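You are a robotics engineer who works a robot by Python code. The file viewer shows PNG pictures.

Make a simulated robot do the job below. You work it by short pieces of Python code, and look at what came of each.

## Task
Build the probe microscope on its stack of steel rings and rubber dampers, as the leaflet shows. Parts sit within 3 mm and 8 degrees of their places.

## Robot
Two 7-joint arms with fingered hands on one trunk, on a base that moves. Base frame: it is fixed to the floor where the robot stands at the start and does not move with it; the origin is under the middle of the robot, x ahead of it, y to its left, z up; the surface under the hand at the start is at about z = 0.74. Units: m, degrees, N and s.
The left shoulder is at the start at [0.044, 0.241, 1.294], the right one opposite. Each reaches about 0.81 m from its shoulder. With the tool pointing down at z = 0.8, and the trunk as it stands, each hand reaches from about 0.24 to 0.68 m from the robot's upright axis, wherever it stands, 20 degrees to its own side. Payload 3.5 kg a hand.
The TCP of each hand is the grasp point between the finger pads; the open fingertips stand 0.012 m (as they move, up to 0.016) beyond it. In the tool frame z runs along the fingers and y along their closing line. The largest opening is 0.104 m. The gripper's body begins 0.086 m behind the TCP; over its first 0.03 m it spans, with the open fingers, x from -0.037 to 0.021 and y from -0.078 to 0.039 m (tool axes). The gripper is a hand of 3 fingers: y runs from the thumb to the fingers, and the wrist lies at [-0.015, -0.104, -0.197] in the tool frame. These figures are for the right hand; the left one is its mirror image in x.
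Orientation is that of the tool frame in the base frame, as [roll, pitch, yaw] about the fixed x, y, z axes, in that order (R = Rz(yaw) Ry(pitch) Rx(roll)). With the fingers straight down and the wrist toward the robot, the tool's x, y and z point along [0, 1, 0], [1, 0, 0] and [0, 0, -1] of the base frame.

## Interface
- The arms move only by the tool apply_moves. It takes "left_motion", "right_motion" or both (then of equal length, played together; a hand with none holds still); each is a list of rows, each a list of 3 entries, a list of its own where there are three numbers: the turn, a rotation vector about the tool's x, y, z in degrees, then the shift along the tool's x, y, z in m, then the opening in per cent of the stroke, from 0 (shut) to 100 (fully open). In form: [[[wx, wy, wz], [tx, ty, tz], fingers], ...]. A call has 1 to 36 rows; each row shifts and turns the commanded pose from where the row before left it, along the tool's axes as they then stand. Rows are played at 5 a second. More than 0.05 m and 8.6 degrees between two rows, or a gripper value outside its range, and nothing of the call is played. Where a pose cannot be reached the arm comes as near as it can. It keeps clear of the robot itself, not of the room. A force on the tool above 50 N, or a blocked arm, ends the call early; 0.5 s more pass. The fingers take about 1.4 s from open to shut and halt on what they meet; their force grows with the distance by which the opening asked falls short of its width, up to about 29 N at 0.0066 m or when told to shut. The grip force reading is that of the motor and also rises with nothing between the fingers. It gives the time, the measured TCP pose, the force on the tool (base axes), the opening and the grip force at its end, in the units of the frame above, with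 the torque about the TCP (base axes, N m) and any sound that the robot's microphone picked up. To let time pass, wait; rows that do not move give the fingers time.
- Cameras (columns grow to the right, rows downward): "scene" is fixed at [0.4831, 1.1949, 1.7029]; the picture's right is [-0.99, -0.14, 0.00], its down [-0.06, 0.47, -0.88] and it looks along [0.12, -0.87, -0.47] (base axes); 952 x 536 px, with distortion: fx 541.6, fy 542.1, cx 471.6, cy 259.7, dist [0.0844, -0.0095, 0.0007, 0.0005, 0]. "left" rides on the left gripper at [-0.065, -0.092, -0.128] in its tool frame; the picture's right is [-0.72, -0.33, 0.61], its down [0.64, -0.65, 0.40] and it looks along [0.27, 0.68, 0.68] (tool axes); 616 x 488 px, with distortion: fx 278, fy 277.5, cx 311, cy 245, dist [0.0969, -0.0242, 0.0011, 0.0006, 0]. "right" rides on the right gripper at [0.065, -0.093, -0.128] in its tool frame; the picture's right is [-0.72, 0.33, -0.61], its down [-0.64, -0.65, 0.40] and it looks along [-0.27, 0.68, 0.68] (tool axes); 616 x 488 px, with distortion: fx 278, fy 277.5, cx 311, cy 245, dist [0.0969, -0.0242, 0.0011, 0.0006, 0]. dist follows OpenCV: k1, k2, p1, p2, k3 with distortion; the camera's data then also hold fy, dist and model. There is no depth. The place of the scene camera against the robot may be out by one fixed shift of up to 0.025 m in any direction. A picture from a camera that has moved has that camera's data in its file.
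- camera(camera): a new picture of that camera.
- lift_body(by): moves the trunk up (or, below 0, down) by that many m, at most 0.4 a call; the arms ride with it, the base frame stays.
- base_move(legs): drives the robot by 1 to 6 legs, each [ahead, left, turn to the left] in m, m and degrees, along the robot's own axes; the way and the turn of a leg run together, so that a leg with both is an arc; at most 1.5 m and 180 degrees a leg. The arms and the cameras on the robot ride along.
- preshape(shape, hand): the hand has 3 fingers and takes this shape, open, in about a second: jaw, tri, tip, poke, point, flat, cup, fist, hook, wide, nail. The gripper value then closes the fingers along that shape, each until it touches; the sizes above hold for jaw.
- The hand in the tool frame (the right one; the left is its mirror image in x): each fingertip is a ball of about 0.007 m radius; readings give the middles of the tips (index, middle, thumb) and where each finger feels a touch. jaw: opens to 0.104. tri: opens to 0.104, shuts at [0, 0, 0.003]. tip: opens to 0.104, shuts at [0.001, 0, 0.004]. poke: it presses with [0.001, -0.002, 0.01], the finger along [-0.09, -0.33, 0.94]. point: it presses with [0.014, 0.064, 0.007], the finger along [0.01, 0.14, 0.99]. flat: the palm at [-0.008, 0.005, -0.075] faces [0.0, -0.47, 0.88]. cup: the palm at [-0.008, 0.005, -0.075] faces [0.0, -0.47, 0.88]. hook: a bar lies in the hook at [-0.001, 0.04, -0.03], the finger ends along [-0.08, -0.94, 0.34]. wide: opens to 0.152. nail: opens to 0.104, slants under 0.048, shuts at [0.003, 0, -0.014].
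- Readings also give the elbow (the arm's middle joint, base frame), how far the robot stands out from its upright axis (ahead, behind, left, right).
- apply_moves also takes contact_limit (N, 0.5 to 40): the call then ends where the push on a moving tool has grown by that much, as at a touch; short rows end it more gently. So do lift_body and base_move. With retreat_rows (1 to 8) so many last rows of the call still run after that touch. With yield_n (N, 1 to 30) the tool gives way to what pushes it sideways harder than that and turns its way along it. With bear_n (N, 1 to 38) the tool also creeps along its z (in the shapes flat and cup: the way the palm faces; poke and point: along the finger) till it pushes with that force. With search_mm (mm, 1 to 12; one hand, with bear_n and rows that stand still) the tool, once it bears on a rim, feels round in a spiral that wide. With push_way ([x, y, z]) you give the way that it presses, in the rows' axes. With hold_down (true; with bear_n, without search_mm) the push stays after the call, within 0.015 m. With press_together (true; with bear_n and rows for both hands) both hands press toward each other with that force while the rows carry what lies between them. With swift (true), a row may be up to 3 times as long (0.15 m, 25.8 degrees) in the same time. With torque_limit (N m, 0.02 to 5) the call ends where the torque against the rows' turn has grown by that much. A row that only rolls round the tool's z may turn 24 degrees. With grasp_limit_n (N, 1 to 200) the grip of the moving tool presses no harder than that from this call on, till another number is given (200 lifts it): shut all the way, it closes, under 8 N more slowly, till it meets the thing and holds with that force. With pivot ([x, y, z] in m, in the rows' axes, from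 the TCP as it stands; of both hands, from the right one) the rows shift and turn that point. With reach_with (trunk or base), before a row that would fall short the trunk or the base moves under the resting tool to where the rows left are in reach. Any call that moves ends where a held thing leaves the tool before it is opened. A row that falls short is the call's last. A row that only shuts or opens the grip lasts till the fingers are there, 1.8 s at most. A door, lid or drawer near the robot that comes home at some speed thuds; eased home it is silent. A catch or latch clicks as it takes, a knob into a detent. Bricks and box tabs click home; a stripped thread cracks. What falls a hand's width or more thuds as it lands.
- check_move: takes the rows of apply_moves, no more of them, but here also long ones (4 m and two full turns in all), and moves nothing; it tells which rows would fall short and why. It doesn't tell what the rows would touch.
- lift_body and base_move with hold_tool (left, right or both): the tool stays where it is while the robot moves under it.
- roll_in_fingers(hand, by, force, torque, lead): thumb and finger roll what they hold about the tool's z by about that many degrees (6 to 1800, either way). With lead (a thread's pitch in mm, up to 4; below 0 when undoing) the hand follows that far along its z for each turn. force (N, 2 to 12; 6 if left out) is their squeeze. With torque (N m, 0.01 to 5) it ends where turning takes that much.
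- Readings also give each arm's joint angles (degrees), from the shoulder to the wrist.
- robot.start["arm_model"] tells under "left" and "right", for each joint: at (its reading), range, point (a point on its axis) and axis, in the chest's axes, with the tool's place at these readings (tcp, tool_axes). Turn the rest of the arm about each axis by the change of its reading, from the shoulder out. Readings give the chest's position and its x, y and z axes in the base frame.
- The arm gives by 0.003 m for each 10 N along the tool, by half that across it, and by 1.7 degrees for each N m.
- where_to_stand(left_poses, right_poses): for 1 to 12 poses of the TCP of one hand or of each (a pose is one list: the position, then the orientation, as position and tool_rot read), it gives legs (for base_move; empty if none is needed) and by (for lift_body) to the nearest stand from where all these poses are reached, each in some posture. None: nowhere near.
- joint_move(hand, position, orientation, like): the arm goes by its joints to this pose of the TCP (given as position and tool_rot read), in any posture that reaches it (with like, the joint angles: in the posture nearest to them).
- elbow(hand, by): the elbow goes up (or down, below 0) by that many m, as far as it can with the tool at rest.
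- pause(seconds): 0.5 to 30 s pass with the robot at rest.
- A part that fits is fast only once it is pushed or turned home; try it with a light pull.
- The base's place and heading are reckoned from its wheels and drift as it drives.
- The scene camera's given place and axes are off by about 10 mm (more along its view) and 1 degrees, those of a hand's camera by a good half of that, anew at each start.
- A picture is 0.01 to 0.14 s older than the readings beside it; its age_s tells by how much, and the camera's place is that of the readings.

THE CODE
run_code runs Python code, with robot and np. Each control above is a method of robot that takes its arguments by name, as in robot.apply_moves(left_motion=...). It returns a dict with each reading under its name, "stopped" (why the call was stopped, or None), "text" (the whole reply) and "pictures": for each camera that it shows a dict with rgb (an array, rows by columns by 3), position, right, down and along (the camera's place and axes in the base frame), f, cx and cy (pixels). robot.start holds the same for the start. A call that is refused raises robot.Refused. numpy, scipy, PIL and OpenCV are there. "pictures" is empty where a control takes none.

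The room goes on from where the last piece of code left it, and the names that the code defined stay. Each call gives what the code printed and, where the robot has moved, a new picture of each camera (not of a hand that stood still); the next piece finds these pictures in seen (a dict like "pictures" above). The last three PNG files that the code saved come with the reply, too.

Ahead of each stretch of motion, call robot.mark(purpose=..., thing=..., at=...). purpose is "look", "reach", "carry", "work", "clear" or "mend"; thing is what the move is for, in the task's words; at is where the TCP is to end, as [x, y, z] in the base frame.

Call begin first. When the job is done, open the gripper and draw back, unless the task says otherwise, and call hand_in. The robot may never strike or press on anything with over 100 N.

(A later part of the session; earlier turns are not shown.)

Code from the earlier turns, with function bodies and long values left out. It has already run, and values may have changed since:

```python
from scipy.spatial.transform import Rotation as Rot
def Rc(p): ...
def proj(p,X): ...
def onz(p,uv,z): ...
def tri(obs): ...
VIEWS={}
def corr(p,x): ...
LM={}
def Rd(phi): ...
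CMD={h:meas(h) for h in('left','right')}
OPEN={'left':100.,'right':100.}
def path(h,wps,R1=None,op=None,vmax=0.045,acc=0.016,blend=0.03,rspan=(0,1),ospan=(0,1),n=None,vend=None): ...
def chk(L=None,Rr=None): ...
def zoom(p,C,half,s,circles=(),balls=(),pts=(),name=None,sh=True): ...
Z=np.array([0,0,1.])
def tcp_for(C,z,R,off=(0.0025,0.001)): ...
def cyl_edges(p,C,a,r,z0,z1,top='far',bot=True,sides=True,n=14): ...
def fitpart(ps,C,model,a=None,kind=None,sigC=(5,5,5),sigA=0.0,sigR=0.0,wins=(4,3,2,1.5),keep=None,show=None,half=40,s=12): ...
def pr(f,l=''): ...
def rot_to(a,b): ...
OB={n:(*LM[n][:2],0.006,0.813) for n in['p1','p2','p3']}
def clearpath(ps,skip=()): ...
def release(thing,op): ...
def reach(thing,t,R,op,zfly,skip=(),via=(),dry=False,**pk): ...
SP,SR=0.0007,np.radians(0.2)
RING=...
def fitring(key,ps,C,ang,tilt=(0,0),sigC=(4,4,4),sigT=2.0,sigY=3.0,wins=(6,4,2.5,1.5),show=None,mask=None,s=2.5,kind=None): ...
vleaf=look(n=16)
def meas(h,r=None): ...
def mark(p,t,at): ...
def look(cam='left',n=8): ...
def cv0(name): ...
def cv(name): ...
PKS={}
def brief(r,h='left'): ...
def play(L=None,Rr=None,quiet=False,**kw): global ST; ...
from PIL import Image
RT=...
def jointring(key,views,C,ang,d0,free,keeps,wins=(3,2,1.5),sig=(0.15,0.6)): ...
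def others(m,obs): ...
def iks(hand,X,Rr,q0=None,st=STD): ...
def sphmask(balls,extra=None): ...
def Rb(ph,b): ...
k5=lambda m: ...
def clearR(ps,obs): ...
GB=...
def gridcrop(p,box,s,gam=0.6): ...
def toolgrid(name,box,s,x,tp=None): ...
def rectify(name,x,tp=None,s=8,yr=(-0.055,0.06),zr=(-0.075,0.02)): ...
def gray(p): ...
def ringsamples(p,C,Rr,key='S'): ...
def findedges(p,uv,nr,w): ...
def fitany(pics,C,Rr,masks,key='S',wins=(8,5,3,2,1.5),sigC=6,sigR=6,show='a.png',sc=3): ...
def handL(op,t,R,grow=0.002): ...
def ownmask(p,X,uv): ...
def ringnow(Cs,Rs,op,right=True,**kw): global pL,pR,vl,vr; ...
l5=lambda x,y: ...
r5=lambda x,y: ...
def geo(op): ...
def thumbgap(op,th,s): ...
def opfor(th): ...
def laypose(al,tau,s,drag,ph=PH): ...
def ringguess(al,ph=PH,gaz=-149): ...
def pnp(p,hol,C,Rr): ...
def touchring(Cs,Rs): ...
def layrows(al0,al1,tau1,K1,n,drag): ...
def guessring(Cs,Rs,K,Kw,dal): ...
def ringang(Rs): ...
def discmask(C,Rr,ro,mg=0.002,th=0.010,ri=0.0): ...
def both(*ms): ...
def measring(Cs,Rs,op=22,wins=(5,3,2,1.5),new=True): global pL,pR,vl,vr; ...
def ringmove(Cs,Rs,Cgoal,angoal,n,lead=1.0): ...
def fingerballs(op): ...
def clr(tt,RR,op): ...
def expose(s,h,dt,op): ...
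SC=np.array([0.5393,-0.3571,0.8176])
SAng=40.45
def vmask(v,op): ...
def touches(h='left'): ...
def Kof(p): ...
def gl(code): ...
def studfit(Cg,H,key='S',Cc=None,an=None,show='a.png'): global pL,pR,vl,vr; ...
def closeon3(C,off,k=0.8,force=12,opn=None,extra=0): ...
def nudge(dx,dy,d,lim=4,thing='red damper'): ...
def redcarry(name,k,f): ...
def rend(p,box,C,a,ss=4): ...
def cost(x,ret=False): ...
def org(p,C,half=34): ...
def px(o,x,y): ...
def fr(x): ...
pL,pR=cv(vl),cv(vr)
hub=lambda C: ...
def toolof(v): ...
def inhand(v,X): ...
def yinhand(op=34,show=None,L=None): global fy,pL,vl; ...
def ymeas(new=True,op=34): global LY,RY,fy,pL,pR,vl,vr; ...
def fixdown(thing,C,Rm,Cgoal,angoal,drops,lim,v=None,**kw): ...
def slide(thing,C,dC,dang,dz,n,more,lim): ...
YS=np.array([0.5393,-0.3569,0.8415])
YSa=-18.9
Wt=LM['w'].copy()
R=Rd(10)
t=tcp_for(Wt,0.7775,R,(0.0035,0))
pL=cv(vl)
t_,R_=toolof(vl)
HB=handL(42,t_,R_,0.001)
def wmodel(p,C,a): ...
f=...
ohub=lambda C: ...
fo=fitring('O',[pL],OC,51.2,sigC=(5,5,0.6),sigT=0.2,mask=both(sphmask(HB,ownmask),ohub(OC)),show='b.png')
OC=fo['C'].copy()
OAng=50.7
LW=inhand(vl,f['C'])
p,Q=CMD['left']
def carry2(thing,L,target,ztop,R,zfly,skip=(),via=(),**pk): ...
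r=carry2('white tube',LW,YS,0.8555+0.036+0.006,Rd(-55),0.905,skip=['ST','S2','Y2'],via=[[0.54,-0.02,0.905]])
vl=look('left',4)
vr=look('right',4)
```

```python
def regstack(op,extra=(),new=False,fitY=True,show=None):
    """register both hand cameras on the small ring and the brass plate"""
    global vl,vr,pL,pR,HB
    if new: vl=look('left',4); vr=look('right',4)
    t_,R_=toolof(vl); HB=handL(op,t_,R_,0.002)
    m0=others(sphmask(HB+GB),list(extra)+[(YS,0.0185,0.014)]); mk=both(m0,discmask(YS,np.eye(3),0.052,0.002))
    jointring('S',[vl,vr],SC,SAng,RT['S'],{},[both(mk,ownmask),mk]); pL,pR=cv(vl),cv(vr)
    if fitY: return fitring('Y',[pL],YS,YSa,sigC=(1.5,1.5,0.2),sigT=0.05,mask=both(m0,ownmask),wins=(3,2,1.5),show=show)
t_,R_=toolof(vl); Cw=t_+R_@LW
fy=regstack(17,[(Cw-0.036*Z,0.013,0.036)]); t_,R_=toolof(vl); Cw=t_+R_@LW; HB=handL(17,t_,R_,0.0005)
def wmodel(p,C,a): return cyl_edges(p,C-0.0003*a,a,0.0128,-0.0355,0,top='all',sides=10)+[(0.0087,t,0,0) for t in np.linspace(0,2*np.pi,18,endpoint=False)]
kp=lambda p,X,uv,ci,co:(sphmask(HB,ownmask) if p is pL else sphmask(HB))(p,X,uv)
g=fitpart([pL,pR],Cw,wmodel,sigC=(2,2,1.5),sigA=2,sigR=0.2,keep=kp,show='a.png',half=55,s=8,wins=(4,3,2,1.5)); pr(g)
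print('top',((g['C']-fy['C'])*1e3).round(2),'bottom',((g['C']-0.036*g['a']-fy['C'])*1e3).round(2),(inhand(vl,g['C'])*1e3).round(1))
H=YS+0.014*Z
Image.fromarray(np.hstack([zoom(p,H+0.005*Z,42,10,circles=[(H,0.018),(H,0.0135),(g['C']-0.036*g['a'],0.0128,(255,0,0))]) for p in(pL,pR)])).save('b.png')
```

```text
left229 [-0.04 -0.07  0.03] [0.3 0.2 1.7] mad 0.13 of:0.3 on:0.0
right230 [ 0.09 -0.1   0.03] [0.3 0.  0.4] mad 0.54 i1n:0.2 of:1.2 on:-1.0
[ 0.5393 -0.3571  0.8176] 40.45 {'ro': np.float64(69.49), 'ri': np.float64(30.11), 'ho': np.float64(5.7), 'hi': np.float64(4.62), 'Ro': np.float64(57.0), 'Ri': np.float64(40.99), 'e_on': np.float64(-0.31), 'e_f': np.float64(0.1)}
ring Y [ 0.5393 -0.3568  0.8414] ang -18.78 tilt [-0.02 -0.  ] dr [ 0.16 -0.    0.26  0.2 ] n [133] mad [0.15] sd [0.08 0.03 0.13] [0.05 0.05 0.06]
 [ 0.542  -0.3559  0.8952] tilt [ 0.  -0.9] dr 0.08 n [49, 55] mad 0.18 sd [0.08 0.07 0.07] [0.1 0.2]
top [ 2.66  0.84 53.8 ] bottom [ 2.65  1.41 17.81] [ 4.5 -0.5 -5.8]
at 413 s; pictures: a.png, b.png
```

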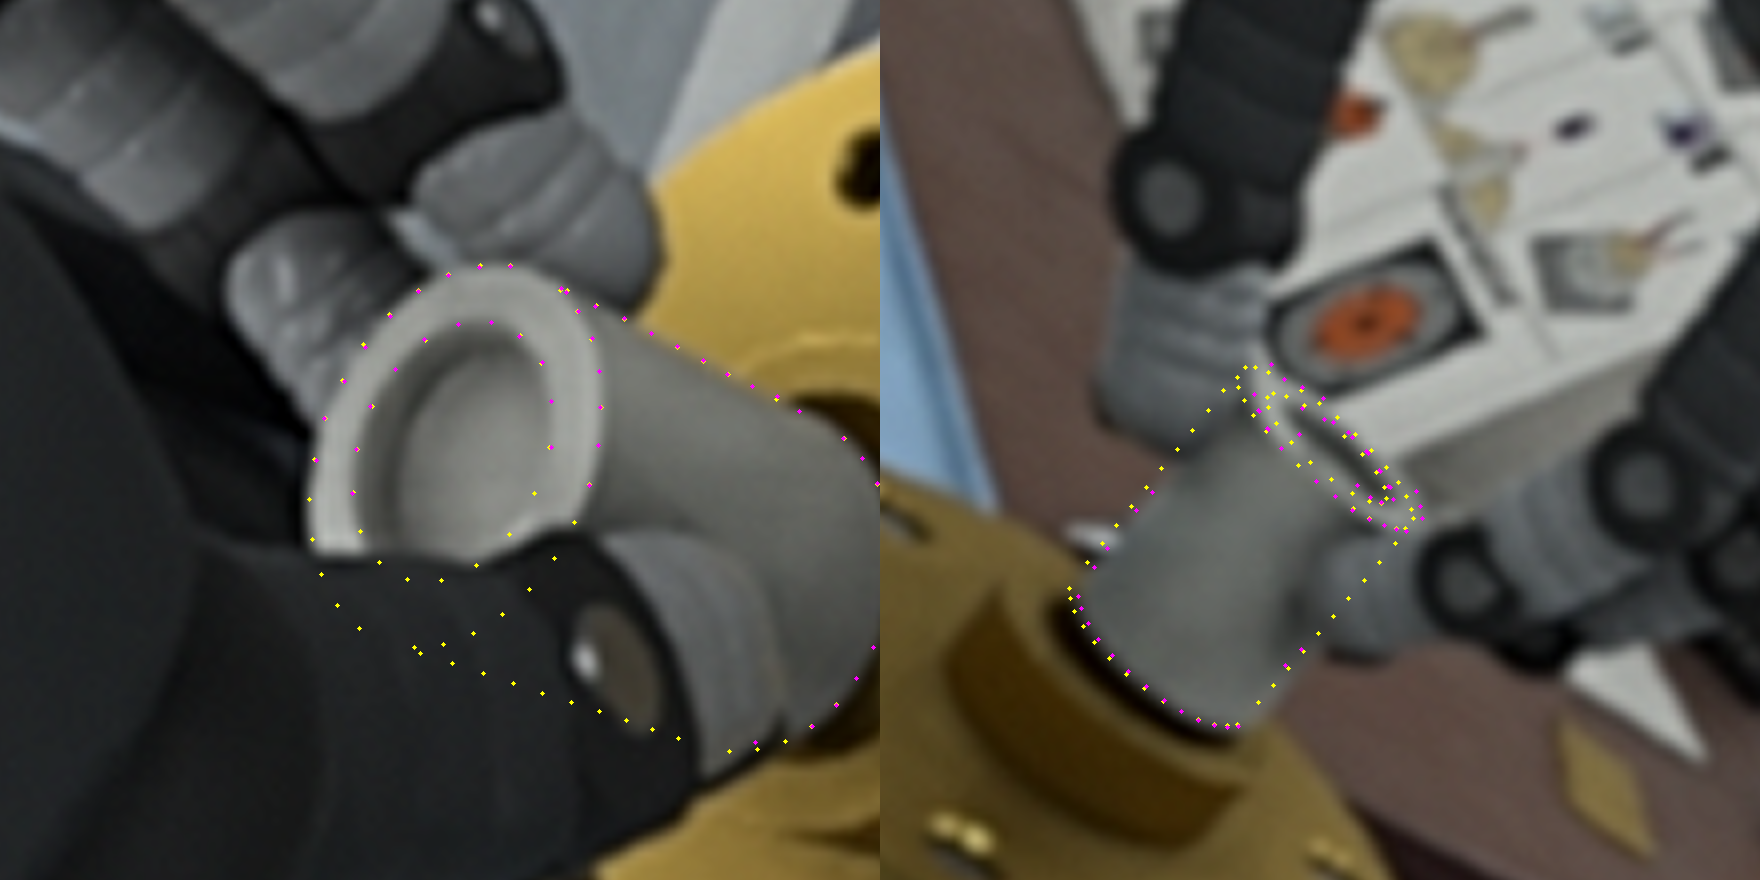

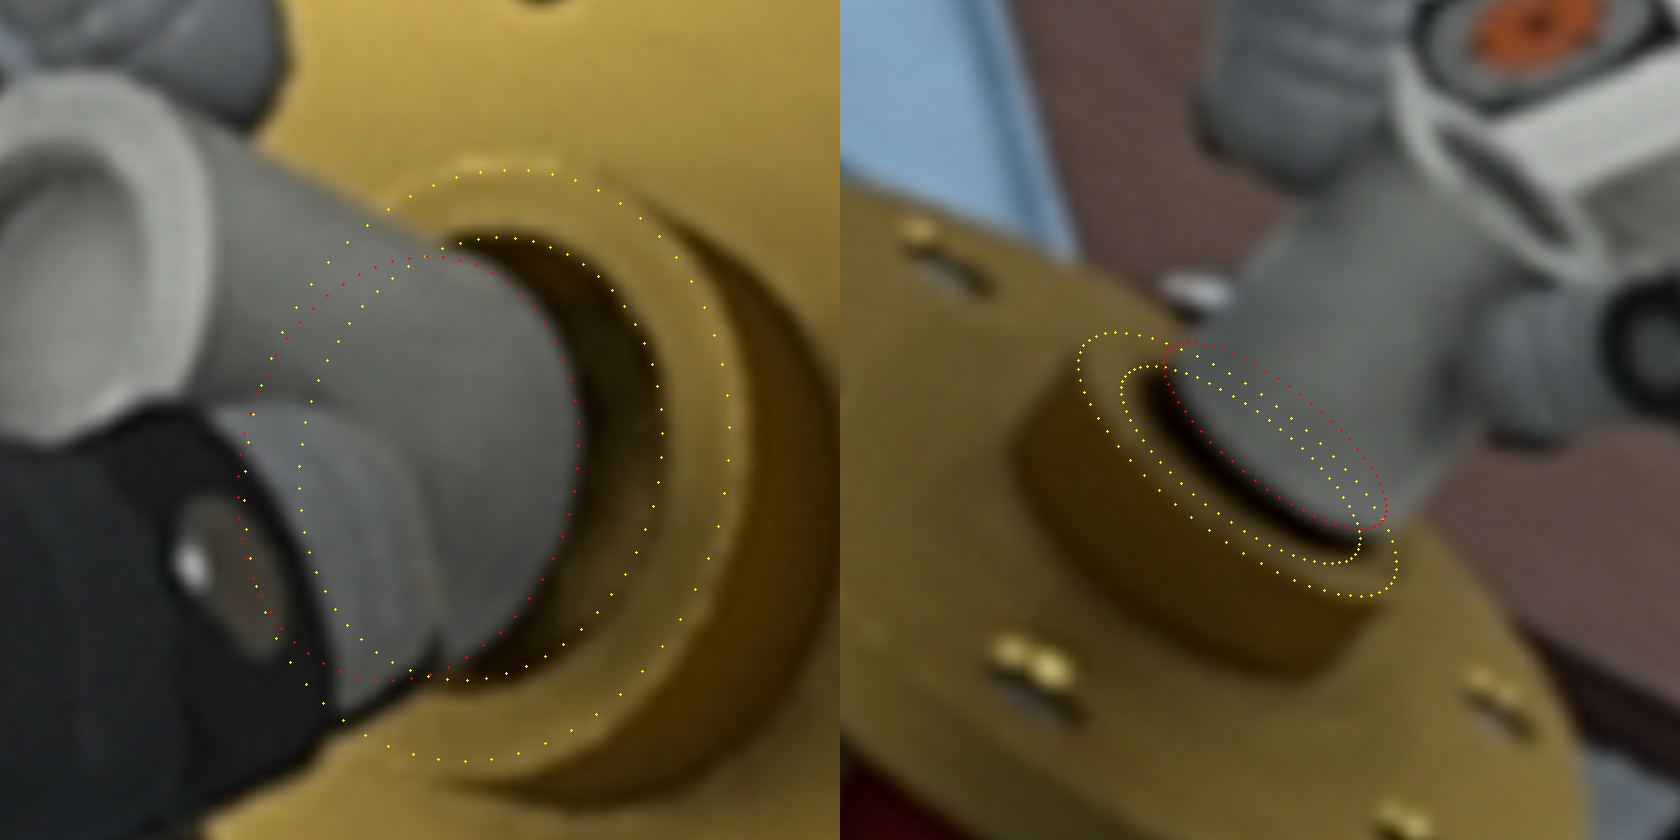

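```python
names=['right201','right208','right210','right212','right214','right221','right223','right225','right227']
for n in names+[vr]: p=cv(n); print(n,(p['position']*1e3).round(1),(proj(p,SC)[0]).round(2),proj(p,SC+[0.05,0,0])[0].round(2))
RFIX=(np.mean([cv(n)['position'] for n in names],0),Rot.from_matrix([Rc(cv(n)).T for n in names]).mean().as_matrix())
def pinright(v):
    """give this right view the known pose of the resting right hand as its raw pose"""
    V=VIEWS[v]; V.pop('d',None); a=cv0(v); Rw=RFIX[1].T; Rr_=Rc(a)
    x=np.r_[Rot.from_matrix(Rw@Rr_.T).as_rotvec(),Rr_@(RFIX[0]-a['position'])]; V['pin']=x
_cv0=cv0
def cv0(name):
    p=_cv0(name); V=VIEWS[name]; return corr(p,V['pin']) if 'pin' in V else p
pinright(vr); print(cv(vr)['position'],RFIX[0])
def regstack(op,extra=(),new=False,fitY=True,show=None):
    global vl,vr,pL,pR,HB
    if new: vl=look('left',4); vr=look('right',4); pinright(vr)
    t_,R_=toolof(vl); HB=handL(op,t_,R_,0.002)
    m0=others(sphmask(HB+GB),list(extra)+[(YS,0.0185,0.014)]); mk=both(m0,discmask(YS,np.eye(3),0.052,0.002))
    jointring('S',[vl],SC,SAng,RT['S'],{},[both(mk,ownmask)]); jointring('S',[vr],SC,SAng,RT['S'],{},[mk],sig=(0.05,0.3)); pL,pR=cv(vl),cv(vr)
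    if fitY: return fitring('Y',[pL],YS,YSa,sigC=(1.5,1.5,0.2),sigT=0.05,mask=both(m0,ownmask),wins=(3,2,1.5),show=show)
fy=regstack(17,[(Cw-0.036*Z,0.013,0.036)]); t_,R_=toolof(vl); HB=handL(17,t_,R_,0.0005)
g=fitpart([pL,pR],t_+R_@LW,wmodel,sigC=(2,2,1.5),sigA=2,sigR=0.2,keep=kp,wins=(4,3,2,1.5)); pr(g)
print('top',((g['C']-fy['C'])*1e3).round(2),'bottom',((g['C']-0.036*g['a']-fy['C'])*1e3).round(2),(inhand(vl,g['C'])*1e3).round(1))
Image.fromarray(np.hstack([zoom(p,H+0.005*Z,42,10,circles=[(H,0.018),(H,0.0135),(g['C']-0.036*g['a'],0.0128,(255,0,0))]) for p in(pL,pR)])).save('b.png')
```

```text
right201 [ 330.1 -560.6  982. ] [193.86 200.57] [228.22 207.58]
right208 [ 330.2 -559.7  982.5] [194.15 201.49] [228.49 208.43]
right210 [ 330.3 -559.5  982.6] [194.17 201.64] [228.52 208.58]
right212 [ 330.2 -559.7  982.5] [194.15 201.46] [228.49 208.42]
right214 [ 330.2 -559.7  982.5] [194.14 201.48] [228.48 208.44]
right221 [ 331.  -559.5  982.6] [193.97 201.25] [228.43 208.23]
right223 [ 330.8 -559.4  982.6] [194.12 201.45] [228.55 208.4 ]
right225 [ 330.8 -559.4  982.7] [194.08 201.49] [228.5  208.44]
right227 [ 330.6 -559.5  982.7] [194.14 201.39] [228.53 208.36]
right230 [ 330.8 -559.4  983.3] [192.71 202.01] [227.25 208.93]
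[ 0.3305 -0.5596  0.9825] [ 0.3305 -0.5596  0.9825]
left229 [-0.04 -0.07  0.03] [0.3 0.2 1.7] mad 0.13 of:0.3 on:0.0
[ 0.5393 -0.3571  0.8176] 40.45 {'ro': np.float64(69.49), 'ri': np.float64(30.11), 'ho': np.float64(5.7), 'hi': np.float64(4.62), 'Ro': np.float64(57.0), 'Ri': np.float64(40.99), 'e_on': np.float64(-0.31), 'e_f': np.float64(0.1)}
right230 [-0.02  0.   -0.01] [-0.  -0.2  0. ] mad 0.13 i1n:2.2 of:0.1 on:0.1
[ 0.5393 -0.3571  0.8176] 40.45 {'ro': np.float64(69.49), 'ri': np.float64(30.11), 'ho': np.float64(5.7), 'hi': np.float64(4.62), 'Ro': np.float64(57.0), 'Ri': np.float64(40.99), 'e_on': np.float64(-0.31), 'e_f': np.float64(0.1)}
ring Y [ 0.5393 -0.3568  0.8414] ang -18.78 tilt [-0.02 -0.  ] dr [ 0.15 -0.    0.26  0.2 ] n [134] mad [0.15] sd [0.08 0.03 0.13] [0.05 0.05 0.06]
 [ 0.5428 -0.3561  0.8943] tilt [ 0.2 -0.9] dr 0.26 n [48, 60] mad 0.16 sd [0.09 0.07 0.07] [0.1 0.2]
top [ 3.52  0.71 52.9 ] bottom [ 3.37  1.3  16.91] [ 5.2  0.1 -4.9]
at 413 s; pictures: b.png
```

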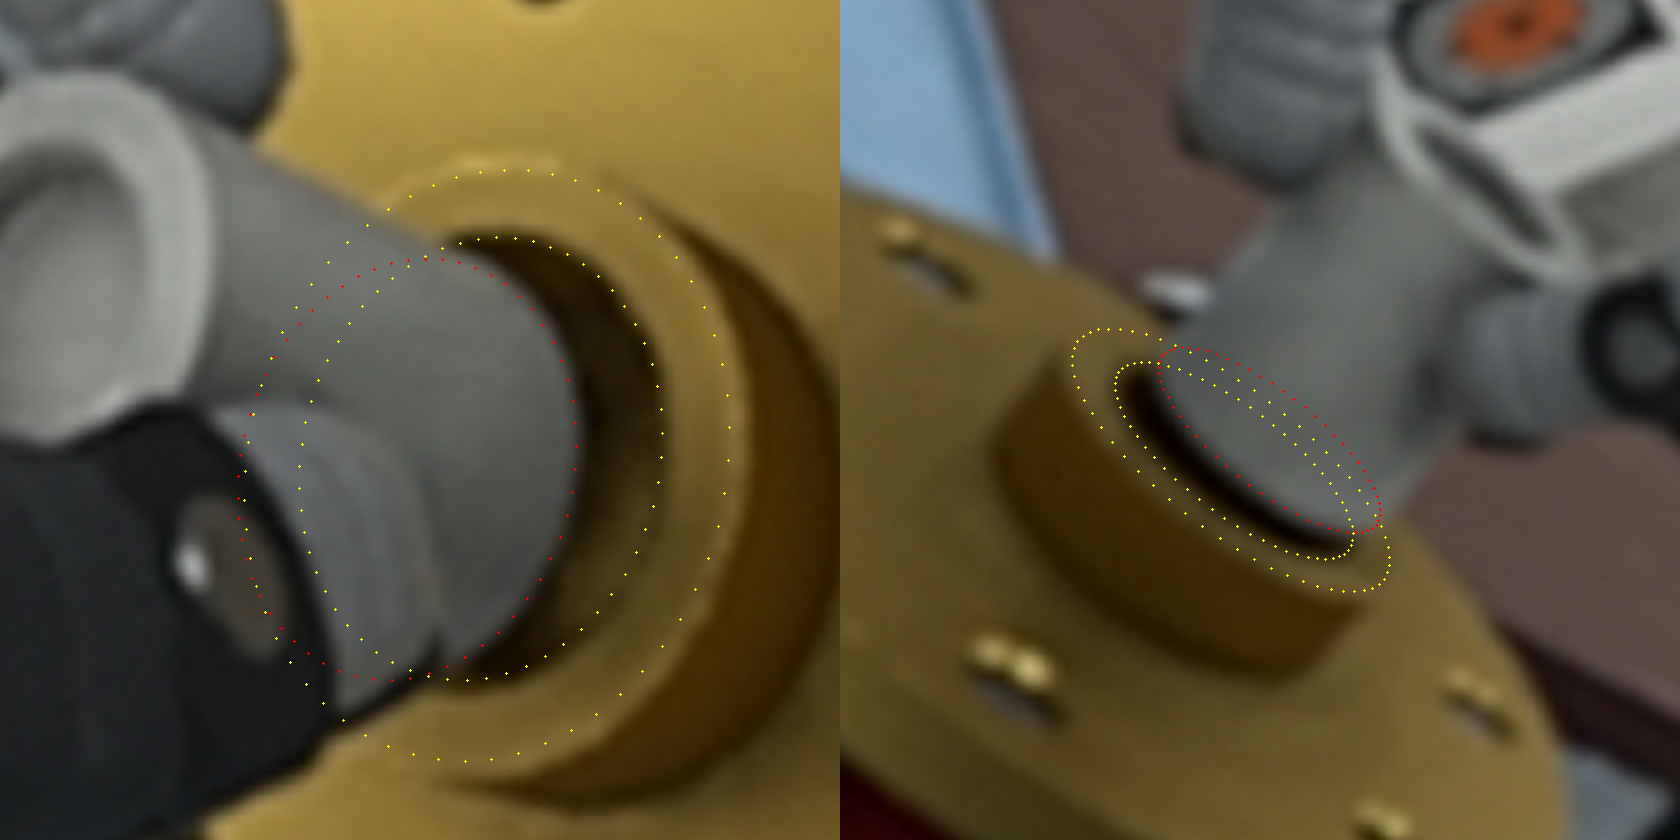

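```python
YS=np.array([0.5393,-0.3569,0.8415]); YSa=-18.8
def insert(thing,tip,a,target,drops,lim=4,**kw):
    t,R=toolof(vl); Q=rot_to(a,Z); t1=np.r_[target[:2],tip[2]]+Q@(t-tip); CMD['left']=(t,R); PKS['left']=np.diag([0.0006]*3+[SR]*3)**2
    rv=Rot.from_matrix(Q).as_rotvec(); ps=[]
    for i,d in enumerate(drops):
        k=0.75 if i==0 else 1; ps.append((t+(t1-t)*k-d*Z,Rot.from_rotvec(rv*k).as_matrix()@R,0))
    mark('carry',thing,ps[-1][0]); return play(ps,contact_limit=lim,**kw)
tip=g['C']-0.036*g['a']-[0.0002,0,0]
r=insert('white tube',tip,g['a'],YS,[0,0.001,0.003,0.006,0.010,0.014,0.017,0.020],4)
vl=look('left',4); vr=look('right',4); pinright(vr); t_,R_=toolof(vl); LW=np.array([0.0048,-0.0002,-0.0053]); Cw=t_+R_@LW
fy=regstack(17,[(Cw-0.036*Z,0.013,0.036)]); t_,R_=toolof(vl); Cw=t_+R_@LW; HB=handL(17,t_,R_,0.0005)
kp2=lambda p,X,uv,ci,co:kp(p,X,uv,ci,co)&(X[:,2]>YS[2]+0.016)
g=fitpart([pL,pR],Cw,wmodel,sigC=(2,2,2),sigA=2,sigR=0.2,keep=kp2,show='a.png',half=55,s=8,wins=(4,3,2,1.5)); pr(g); print('top',((g['C']-YS)*1e3).round(2))
```

```text
t=415.7 left stop=stopped in row 8 (left hand): the force on the tool changed by as much as was asked; the commanded pose now lies on the row's line, as far along as the tool got pos=[ 0.5329 -0.3597  0.8746] rot=[179.3, 0.3, 35.7] err=[-2.4  0.2  5.2] [ 0.1  0.  -0.1] F=[0.1, 0.2, 0.2] M=[0.0, -0.03, 0.0] open=0.0184 grip=16.2
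   tips [[-0.0062, 0.0127, 0.0031], [0.0112, 0.0146, 0.003], [-0.0009, -0.0176, 0.0025]] q [53.2, 26.5, -44.8, 98.1, 36.1, -76.0, 22.6] chest [0.022, -0.1953, 1.1761]
   > left_touch: [[-0.0035, 0.0106, 0.0029], [0.0095, 0.0117, 0.0046], [-0.0004, -0.0125, 0.0028]]
left231 [-0.11 -0.14  0.05] [ 0.6 -0.3  1.2] mad 0.12 of:0.1 on:0.0
[ 0.5393 -0.3571  0.8176] 40.45 {'ro': np.float64(69.49), 'ri': np.float64(30.11), 'ho': np.float64(5.7), 'hi': np.float64(4.62), 'Ro': np.float64(57.0), 'Ri': np.float64(40.99), 'e_on': np.float64(-0.31), 'e_f': np.float64(0.1)}
right232 [-0.02  0.   -0.01] [ 0.  -0.2  0.1] mad 0.17 i1n:1.8 of:0.1 on:0.2
[ 0.5393 -0.3571  0.8176] 40.45 {'ro': np.float64(69.49), 'ri': np.float64(30.11), 'ho': np.float64(5.7), 'hi': np.float64(4.62), 'Ro': np.float64(57.0), 'Ri': np.float64(40.99), 'e_on': np.float64(-0.31), 'e_f': np.float64(0.1)}
ring Y [ 0.5394 -0.3569  0.8413] ang -18.97 tilt [-0.01  0.01] dr [ 0.16 -0.    0.27  0.23] n [118] mad [0.16] sd [0.08 0.04 0.12] [0.05 0.05 0.06]
 [ 0.5391 -0.3571  0.8779] tilt [-0.7 -0.3] dr 0.06 n [34, 38] mad 0.17 sd [0.1  0.08 0.09] [0.3 0.3]
top [-0.24 -0.18 36.36]
at 416 s; pictures: scene, left, a.png
```

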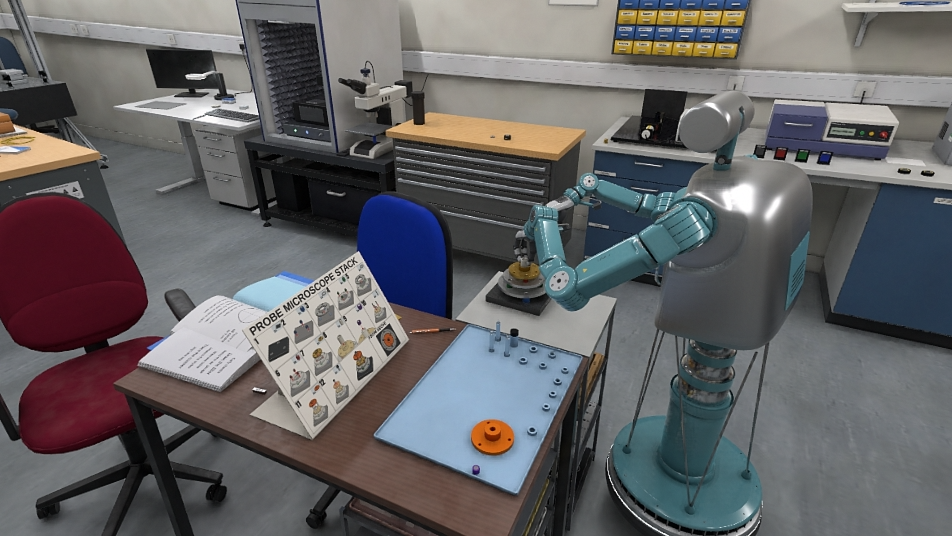

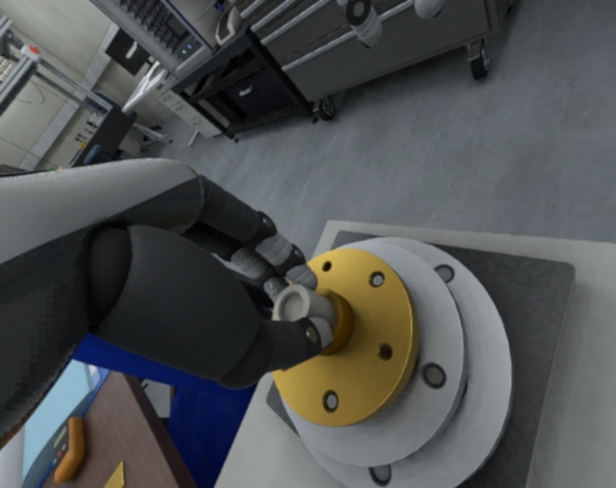

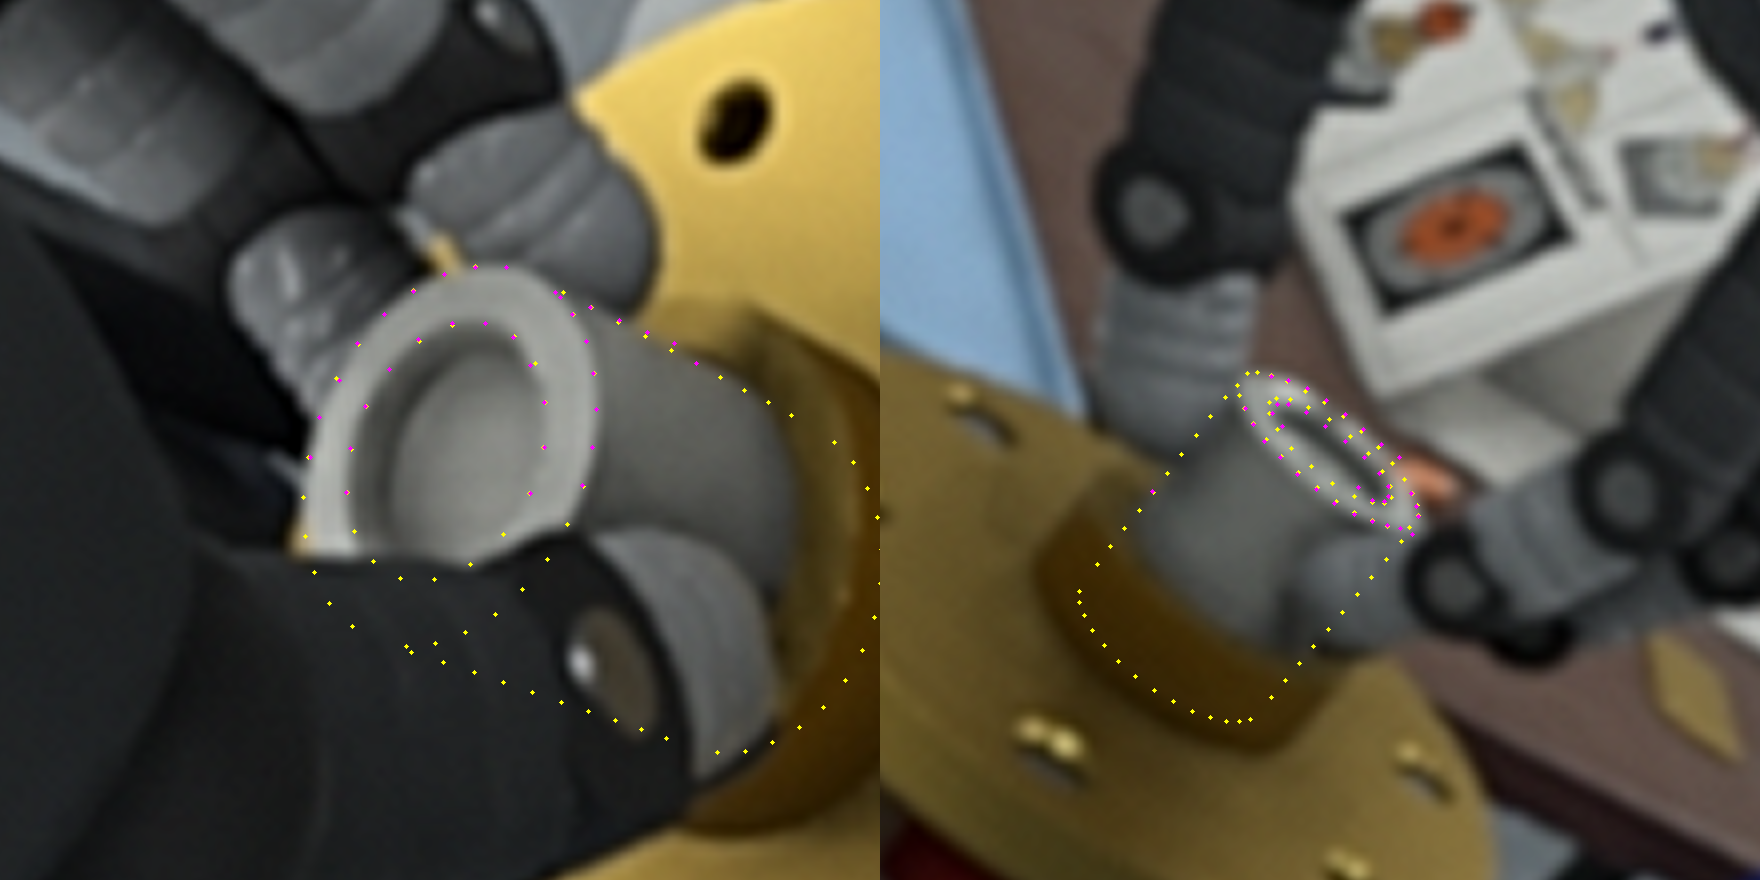

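```python
WT=np.array([0.5392,-0.3570,0.8778])
V0=LM['v']; cand=[]
for n,V in VIEWS.items():
    if V['cam']=='scene' or 'ep' not in V: continue
    try: p=cv(n)
    except Exception as e: continue
    d=V0-p['position']
    if d@p['along']<0.05: continue
    uv=proj(p,V0)[0]
    if 15<uv[0]<600 and 15<uv[1]<475:
        x,y=int(uv[0]),int(uv[1]); c=p['rgb'][max(0,y-20):y+20,max(0,x-20):x+20].astype(float); m=(c[...,2]>1.6*c[...,1]+5)&(c[...,0]>1.1*c[...,1]); cand.append((int(m.sum()),round(float(np.linalg.norm(d)),3),n))
cand=sorted(cand)[::-1][:4]; print(cand)
ims=[zoom(cv(n),V0-0.005*Z,22,10,circles=[(V0,0.008),(np.r_[V0[:2],0.745],0.008)]) for _,_,n in cand]
ps_=cv(look('scene',24))
Image.fromarray(np.vstack([np.hstack(ims),np.hstack([zoom(ps_,V0-0.005*Z,11,20),zoom(pL,WT,27.5,8,circles=[(WT-0.004*Z,0.0083)]),zoom(pL,WT,27.5,8,circles=[(WT-0.005*Z,0.0083)]),zoom(pL,WT,27.5,8,circles=[(WT-0.003*Z,0.0083)])])])).save('a.png')
print(vleaf); pv=cv(vleaf) if isinstance(vleaf,str) else vleaf
Image.fromarray(pv['rgb']).resize((1540,1220),Image.LANCZOS).save('b.png')
```

```text
[(224, 0.371, 'left218'), (222, 0.373, 'left215'), (222, 0.372, 'left217'), (217, 0.374, 'left216')]
left32
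at 416 s; pictures: a.png, b.png
```

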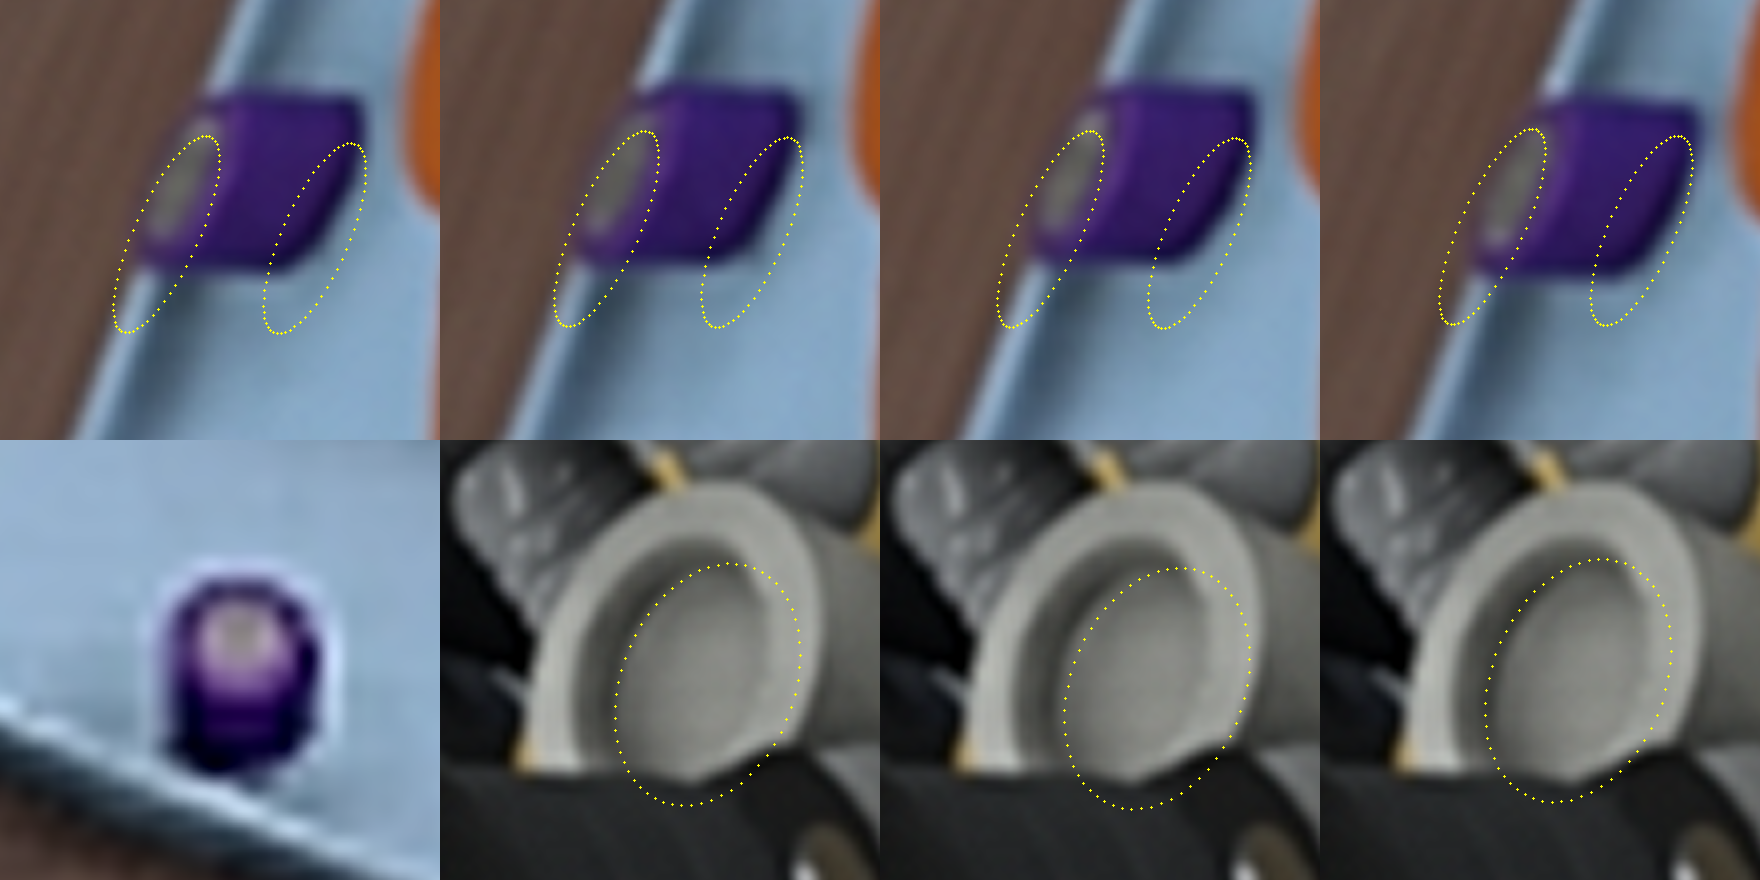

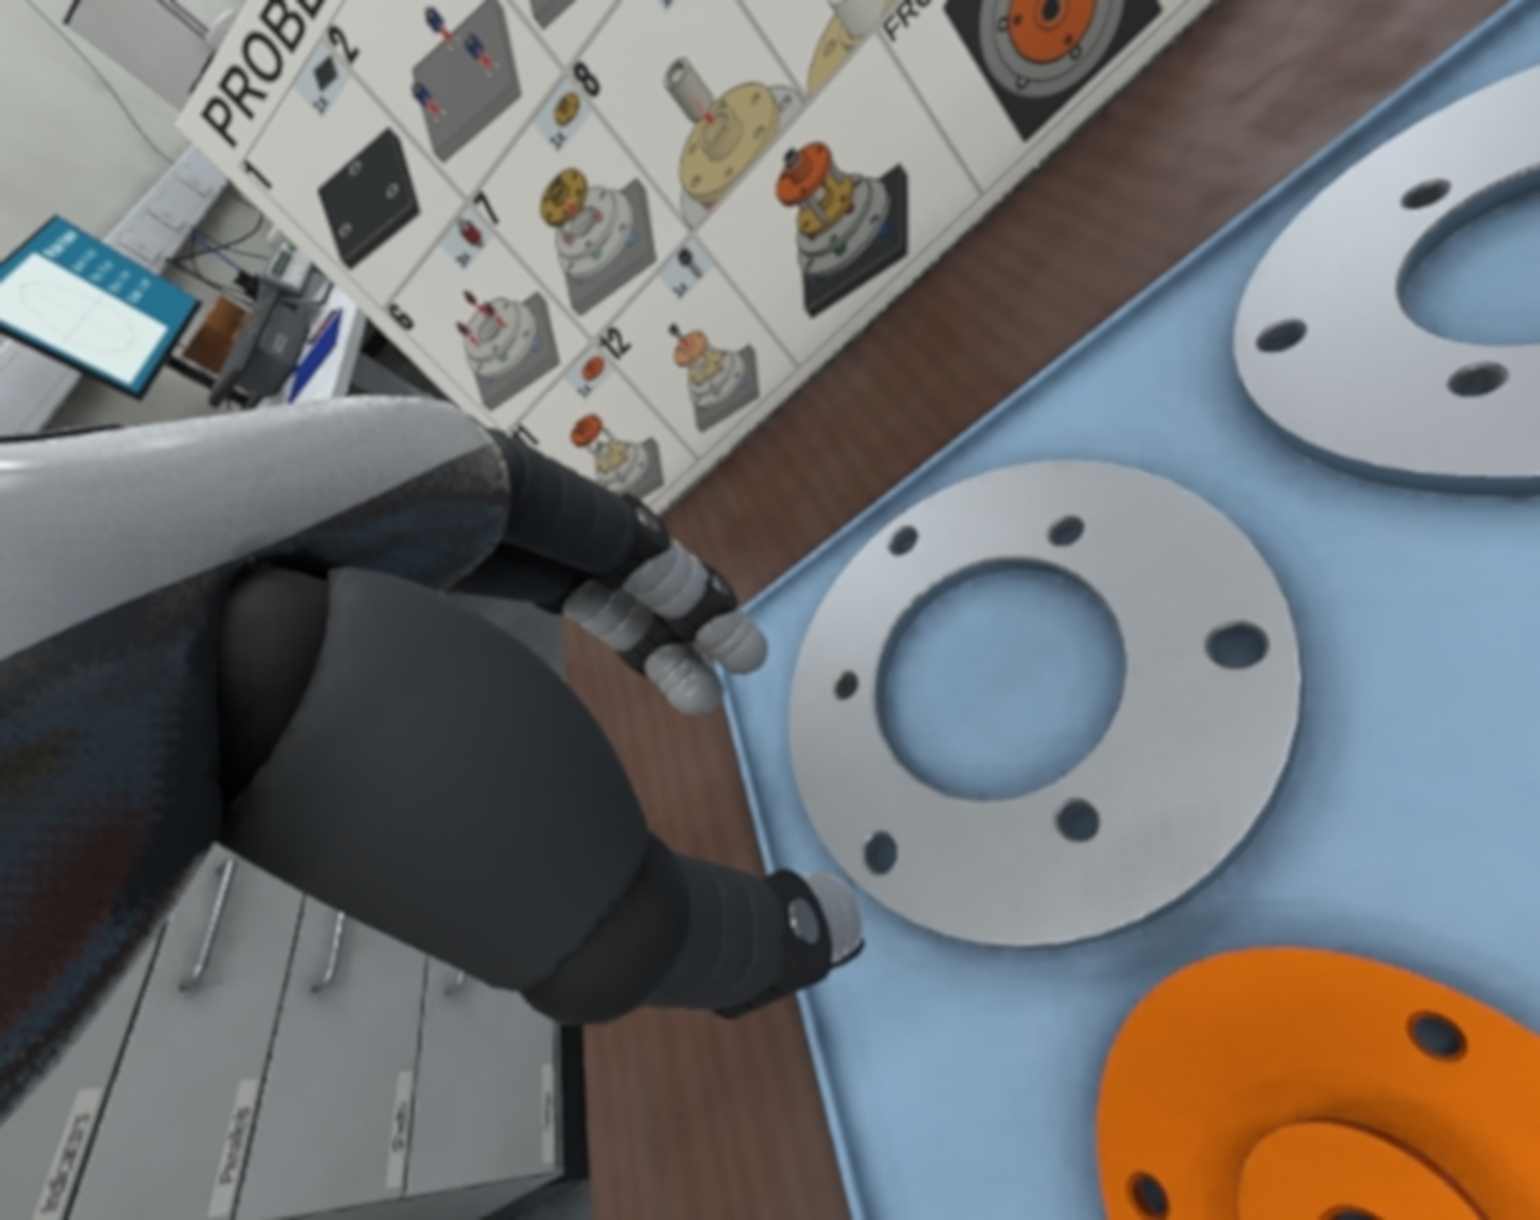

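```python
pS=cv([k for k in VIEWS if k.startswith('scene')][-1]); p2=cv('left217')
def pxz(p,C,half,s,x,y): uv=proj(p,C)[0]; return np.array([int(uv[0]-half),int(uv[1]-half)])+np.array([x,y])/s-.5
X,e=tri([(p2,pxz(p2,V0-0.005*Z,22,10,1072-880,180)),(pS,pxz(pS,V0-0.005*Z,11,20,242,640-440))]); print(X,e)
V1=np.r_[X[:2],0.757]
for zz in(0.748,0.750,0.752):
    A=onz(p2,np.array([pxz(p2,V0-0.005*Z,22,10,1130-880,10),pxz(p2,V0-0.005*Z,22,10,965-880,425)]),zz); B=onz(pS,np.array([pxz(pS,V0-0.005*Z,11,20,10,710-440),pxz(pS,V0-0.005*Z,11,20,430,868-440)]),zz)
    print(zz,[(round(np.degrees(np.arctan2(*(L[1]-L[0])[1::-1])),1),round(float(np.cross((L[1]-L[0])[:2]/np.linalg.norm(L[1]-L[0]),(V1-L[0])[:2]))*1e3,1)) for L in(A,B)])
CMD['left']=toolof(vl)
for ph,b in((0,0),(-10,0),(-10,8),(-20,10),(-20,15),(-20,20)):
    q,e_,mg=iks('left',V1+0.001*Z,Rb(ph,b),np.array([77.3,115.9,-125.0,97.7,-0.7,-10.3,109.7])); q2,e2,_=iks('left',V1+0.06*Z,Rb(ph,b),q); print(ph,b,q.round(0),round(e_,2),round(e2,2))
```

```text
[0.5902 0.3869 0.7571] [array([0. , 2.1]), array([-0.7, -0.5])]
0.748 [(np.float64(158.9), 30.2), (np.float64(164.6), 11.9)]
0.75 [(np.float64(158.9), 24.5), (np.float64(164.6), 13.4)]
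0.752 [(np.float64(158.9), 18.8), (np.float64(164.6), 15.0)]
0 0 [  61.   88. -128.   47.   39.   28.   87.] 0.0 0.0
-10 0 [  46.   83. -120.   35.   41.   41.   84.] 0.0 0.0
-10 8 [  68.   90. -131.   51.   37.   24.   73.] 0.0 0.0
-20 10 [  59.   87. -126.   45.   41.   33.   64.] 0.0 0.0
-20 15 [  74.   91. -136.   54.   42.   24.   55.] 0.0 0.0
-20 20 [  85.   94. -141.   60.   48.   15.   41.] 0.0 0.0
at 416 s; pictures: none, as the robot has not moved
```

```python
CMD['left']=toolof(vl); r=release('white tube',42)
OB['W2']=(WT[0],WT[1],0.013,0.878); OB['v']=(V1[0],V1[1],0.008,0.758)
V1=np.array([0.591,0.3866,0.757]); RV=Rb(-15,10); t=V1-RV@np.array([0.001,0,0.0008])+[0,0,0.035]
r=reach('purple sample',t,RV,70,0.905,skip=['ST','S2','Y2','Yh2'],via=[[0.55,-0.02,0.895],[0.583,0.30,0.855]][:1],ospan=(0.3,0.9),dry=True)
t0=CMD['left'][0]
ps=path('left',[[t0[0],t0[1],0.912],[0.56,0.0,0.89],[t[0],t[1]-0.01,0.835],t],RV,70,blend=0.05,acc=0.012,vend=0.009,rspan=(0.1,0.85),ospan=(0.3,0.9)); print(len(ps),clearpath(ps,['ST','S2','Y2','Yh2'])); c=chk(ps)
if 'every row' in c['text']:
    mark('reach','purple sample',t); r=play(ps); ST=robot.preshape(shape='tip',hand='left'); OPEN['left']=100; brief(ST)
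    vl=look('left',6); pL=cv(vl); Image.fromarray(zoom(pL,V1-0.005*Z,50,9,circles=[(V1,0.0075),(np.r_[V1[:2],0.745],0.0075)])).save('a.png')
```

```text
24 rows, clearance [(8.4, 'W2'), (28.3, 'R0'), (30.1, 'R1'), (36.9, 'R2')]
every row is in reach
left fingertips at the last pose, as now bent (base frame): [[0.603, 0.38, 0.787], [0.608, 0.397, 0.79], [0.548, 0.4, 0.789]]
22 [(8.4, 'W2'), (28.3, 'R0'), (30.2, 'R1'), (37.0, 'R2')]
every row is in reach
left fingertips at the last pose, as now bent (base frame): [[0.603, 0.38, 0.787], [0.607, 0.397, 0.79], [0.547, 0.4, 0.789]]
t=422.0 left stop=None pos=[0.591  0.3861 0.7909] rot=[179.8, -10.0, 75.7] err=[ 0.3  0.6 -1.7] [-0.1 -0.2  0. ] F=[0.6, 0.5, -0.3] M=[0.01, -0.01, 0.01] open=0.0723 grip=0.1
   tips [[-0.0053, 0.0427, 0.0048], [0.0111, 0.0425, 0.0039], [0.0, -0.0453, 0.0034]] q [27.6, 96.2, -89.2, 57.7, 36.2, 24.8, 68.4] chest [0.0221, -0.1953, 1.1758]
t=422.9 left stop=None pos=[0.5909 0.3862 0.7914] rot=[179.8, -10.0, 75.8] err=[0.  0.6 0.1] [ 0.  -0.1  0.1] F=[0.3, -0.6, 0.0] M=[0.01, -0.01, -0.03] open=0.0982 grip=0.1
   tips [[0.0002, 0.0587, 0.0017], [0.009, -0.0041, -0.0462], [0.0, -0.0588, 0.0024]] q [27.6, 96.3, -89.2, 57.8, 36.3, 24.7, 68.3] chest [0.0221, -0.1953, 1.1758]
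at 423 s; pictures: scene, left, a.png
```

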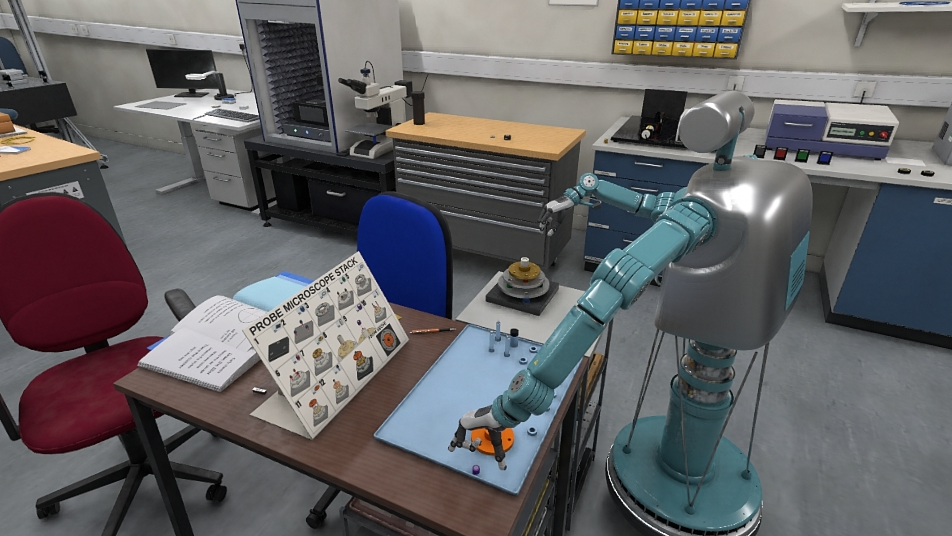

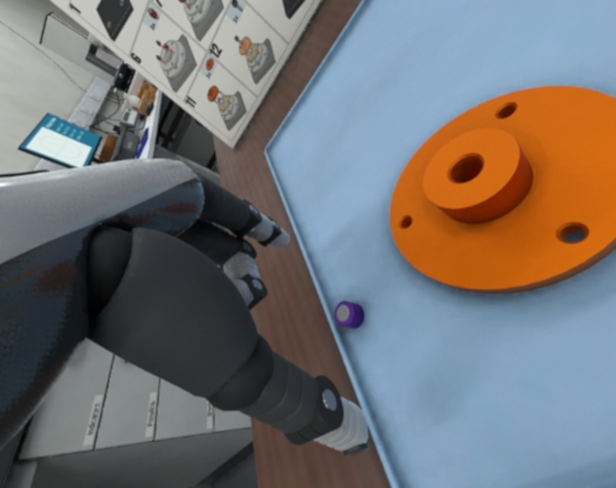

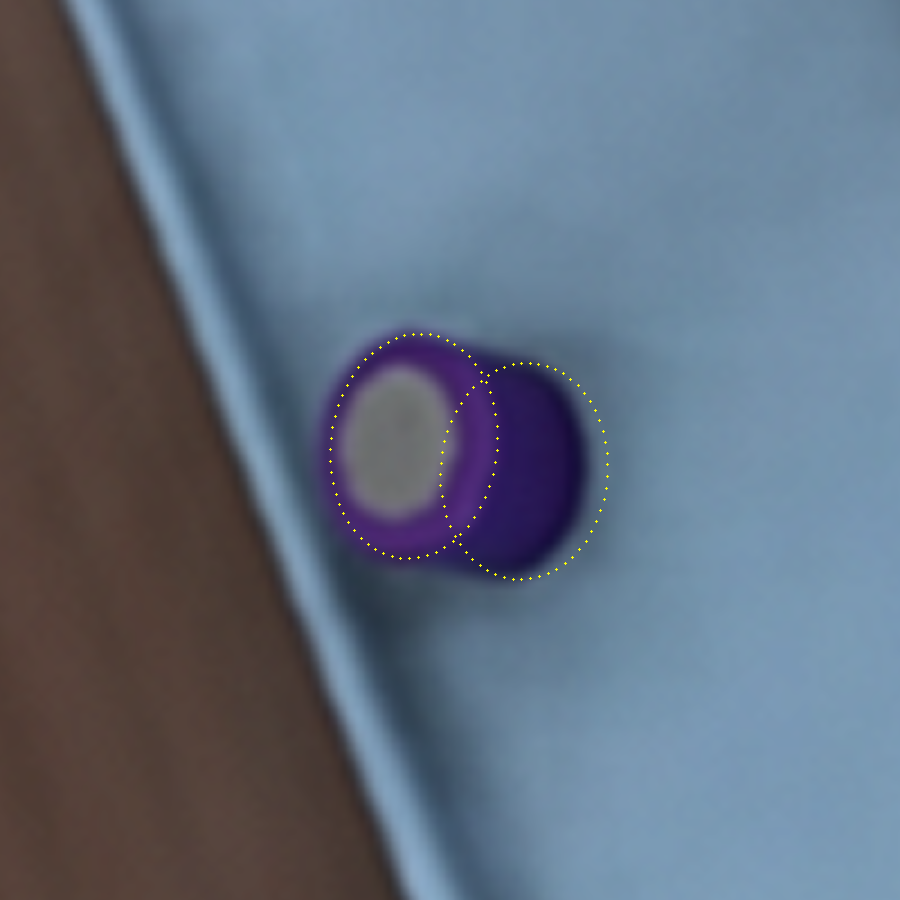

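```python
RING['O'].update(ro=0.0499,ho=0.0038)
fo=fitring('O',[pL],OC,OAng,sigC=(4,4,3),sigT=0.1,mask=ohub(OC),show='b.png')
zf=fo['C'][2]-0.010
def vmodel(p,C,a): return cyl_edges(p,C-0.0003*a,a,0.0078,-0.0113,0,top='far',sides=5)+[(0.005,t,0.0003,0) for t in np.linspace(0,2*np.pi,16,endpoint=False)]
for h in(0.011,0.012,0.013):
    def vm(p,C,a,h=h): return cyl_edges(p,C,a,0.0078,-h+0.0004,-0.0003,top='far',sides=5)+[(0.005,t,0.0003,0) for t in np.linspace(0,2*np.pi,16,endpoint=False)]
    f=fitpart([pL],np.r_[0.5915,0.3875,zf+h],vm,sigC=(4,4,0.05),sigR=0.4,show='a.png' if h==0.012 else None,half=25,s=18); pr(f,str(h))
    if h==0.012: fv=f; vmodel=vm
print((inhand(vl,fv['C'])*1e3).round(1))
rim=onz(pL,np.array([pxz(pL,V1-0.005*Z,50,9,100,10),pxz(pL,V1-0.005*Z,50,9,432,890)]),0.752); d=(rim[1]-rim[0])[:2]; d/=np.linalg.norm(d); print(np.degrees(np.arctan2(d[1],d[0])),np.cross(d,(fv['C']-rim[0])[:2]))
```

```text
ring O [0.5682 0.2896 0.7537] ang 50.66 tilt [ 0.   -0.13] dr [-0.1   0.    0.49  0.  ] n [115] mad [0.1] sd [0.07 0.05 0.15] [0.07 0.06 0.05]
0.011 [0.5935 0.3882 0.7547] tilt [0. 0.] dr 0.22 n [50] mad 0.16 sd [0.07 0.05 0.05] [0. 0.]
0.012 [0.593  0.3879 0.7557] tilt [-0. -0.] dr 0.04 n [49] mad 0.11 sd [0.06 0.05 0.05] [0. 0.]
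0.013 [0.5922 0.3874 0.7567] tilt [-0. -0.] dr 0.01 n [49] mad 0.13 sd [0.07 0.05 0.05] [0. 0.]
[-4.9  1.  34.4]
161.88785409881 0.01366095944696068
at 423 s; pictures: b.png, a.png
```

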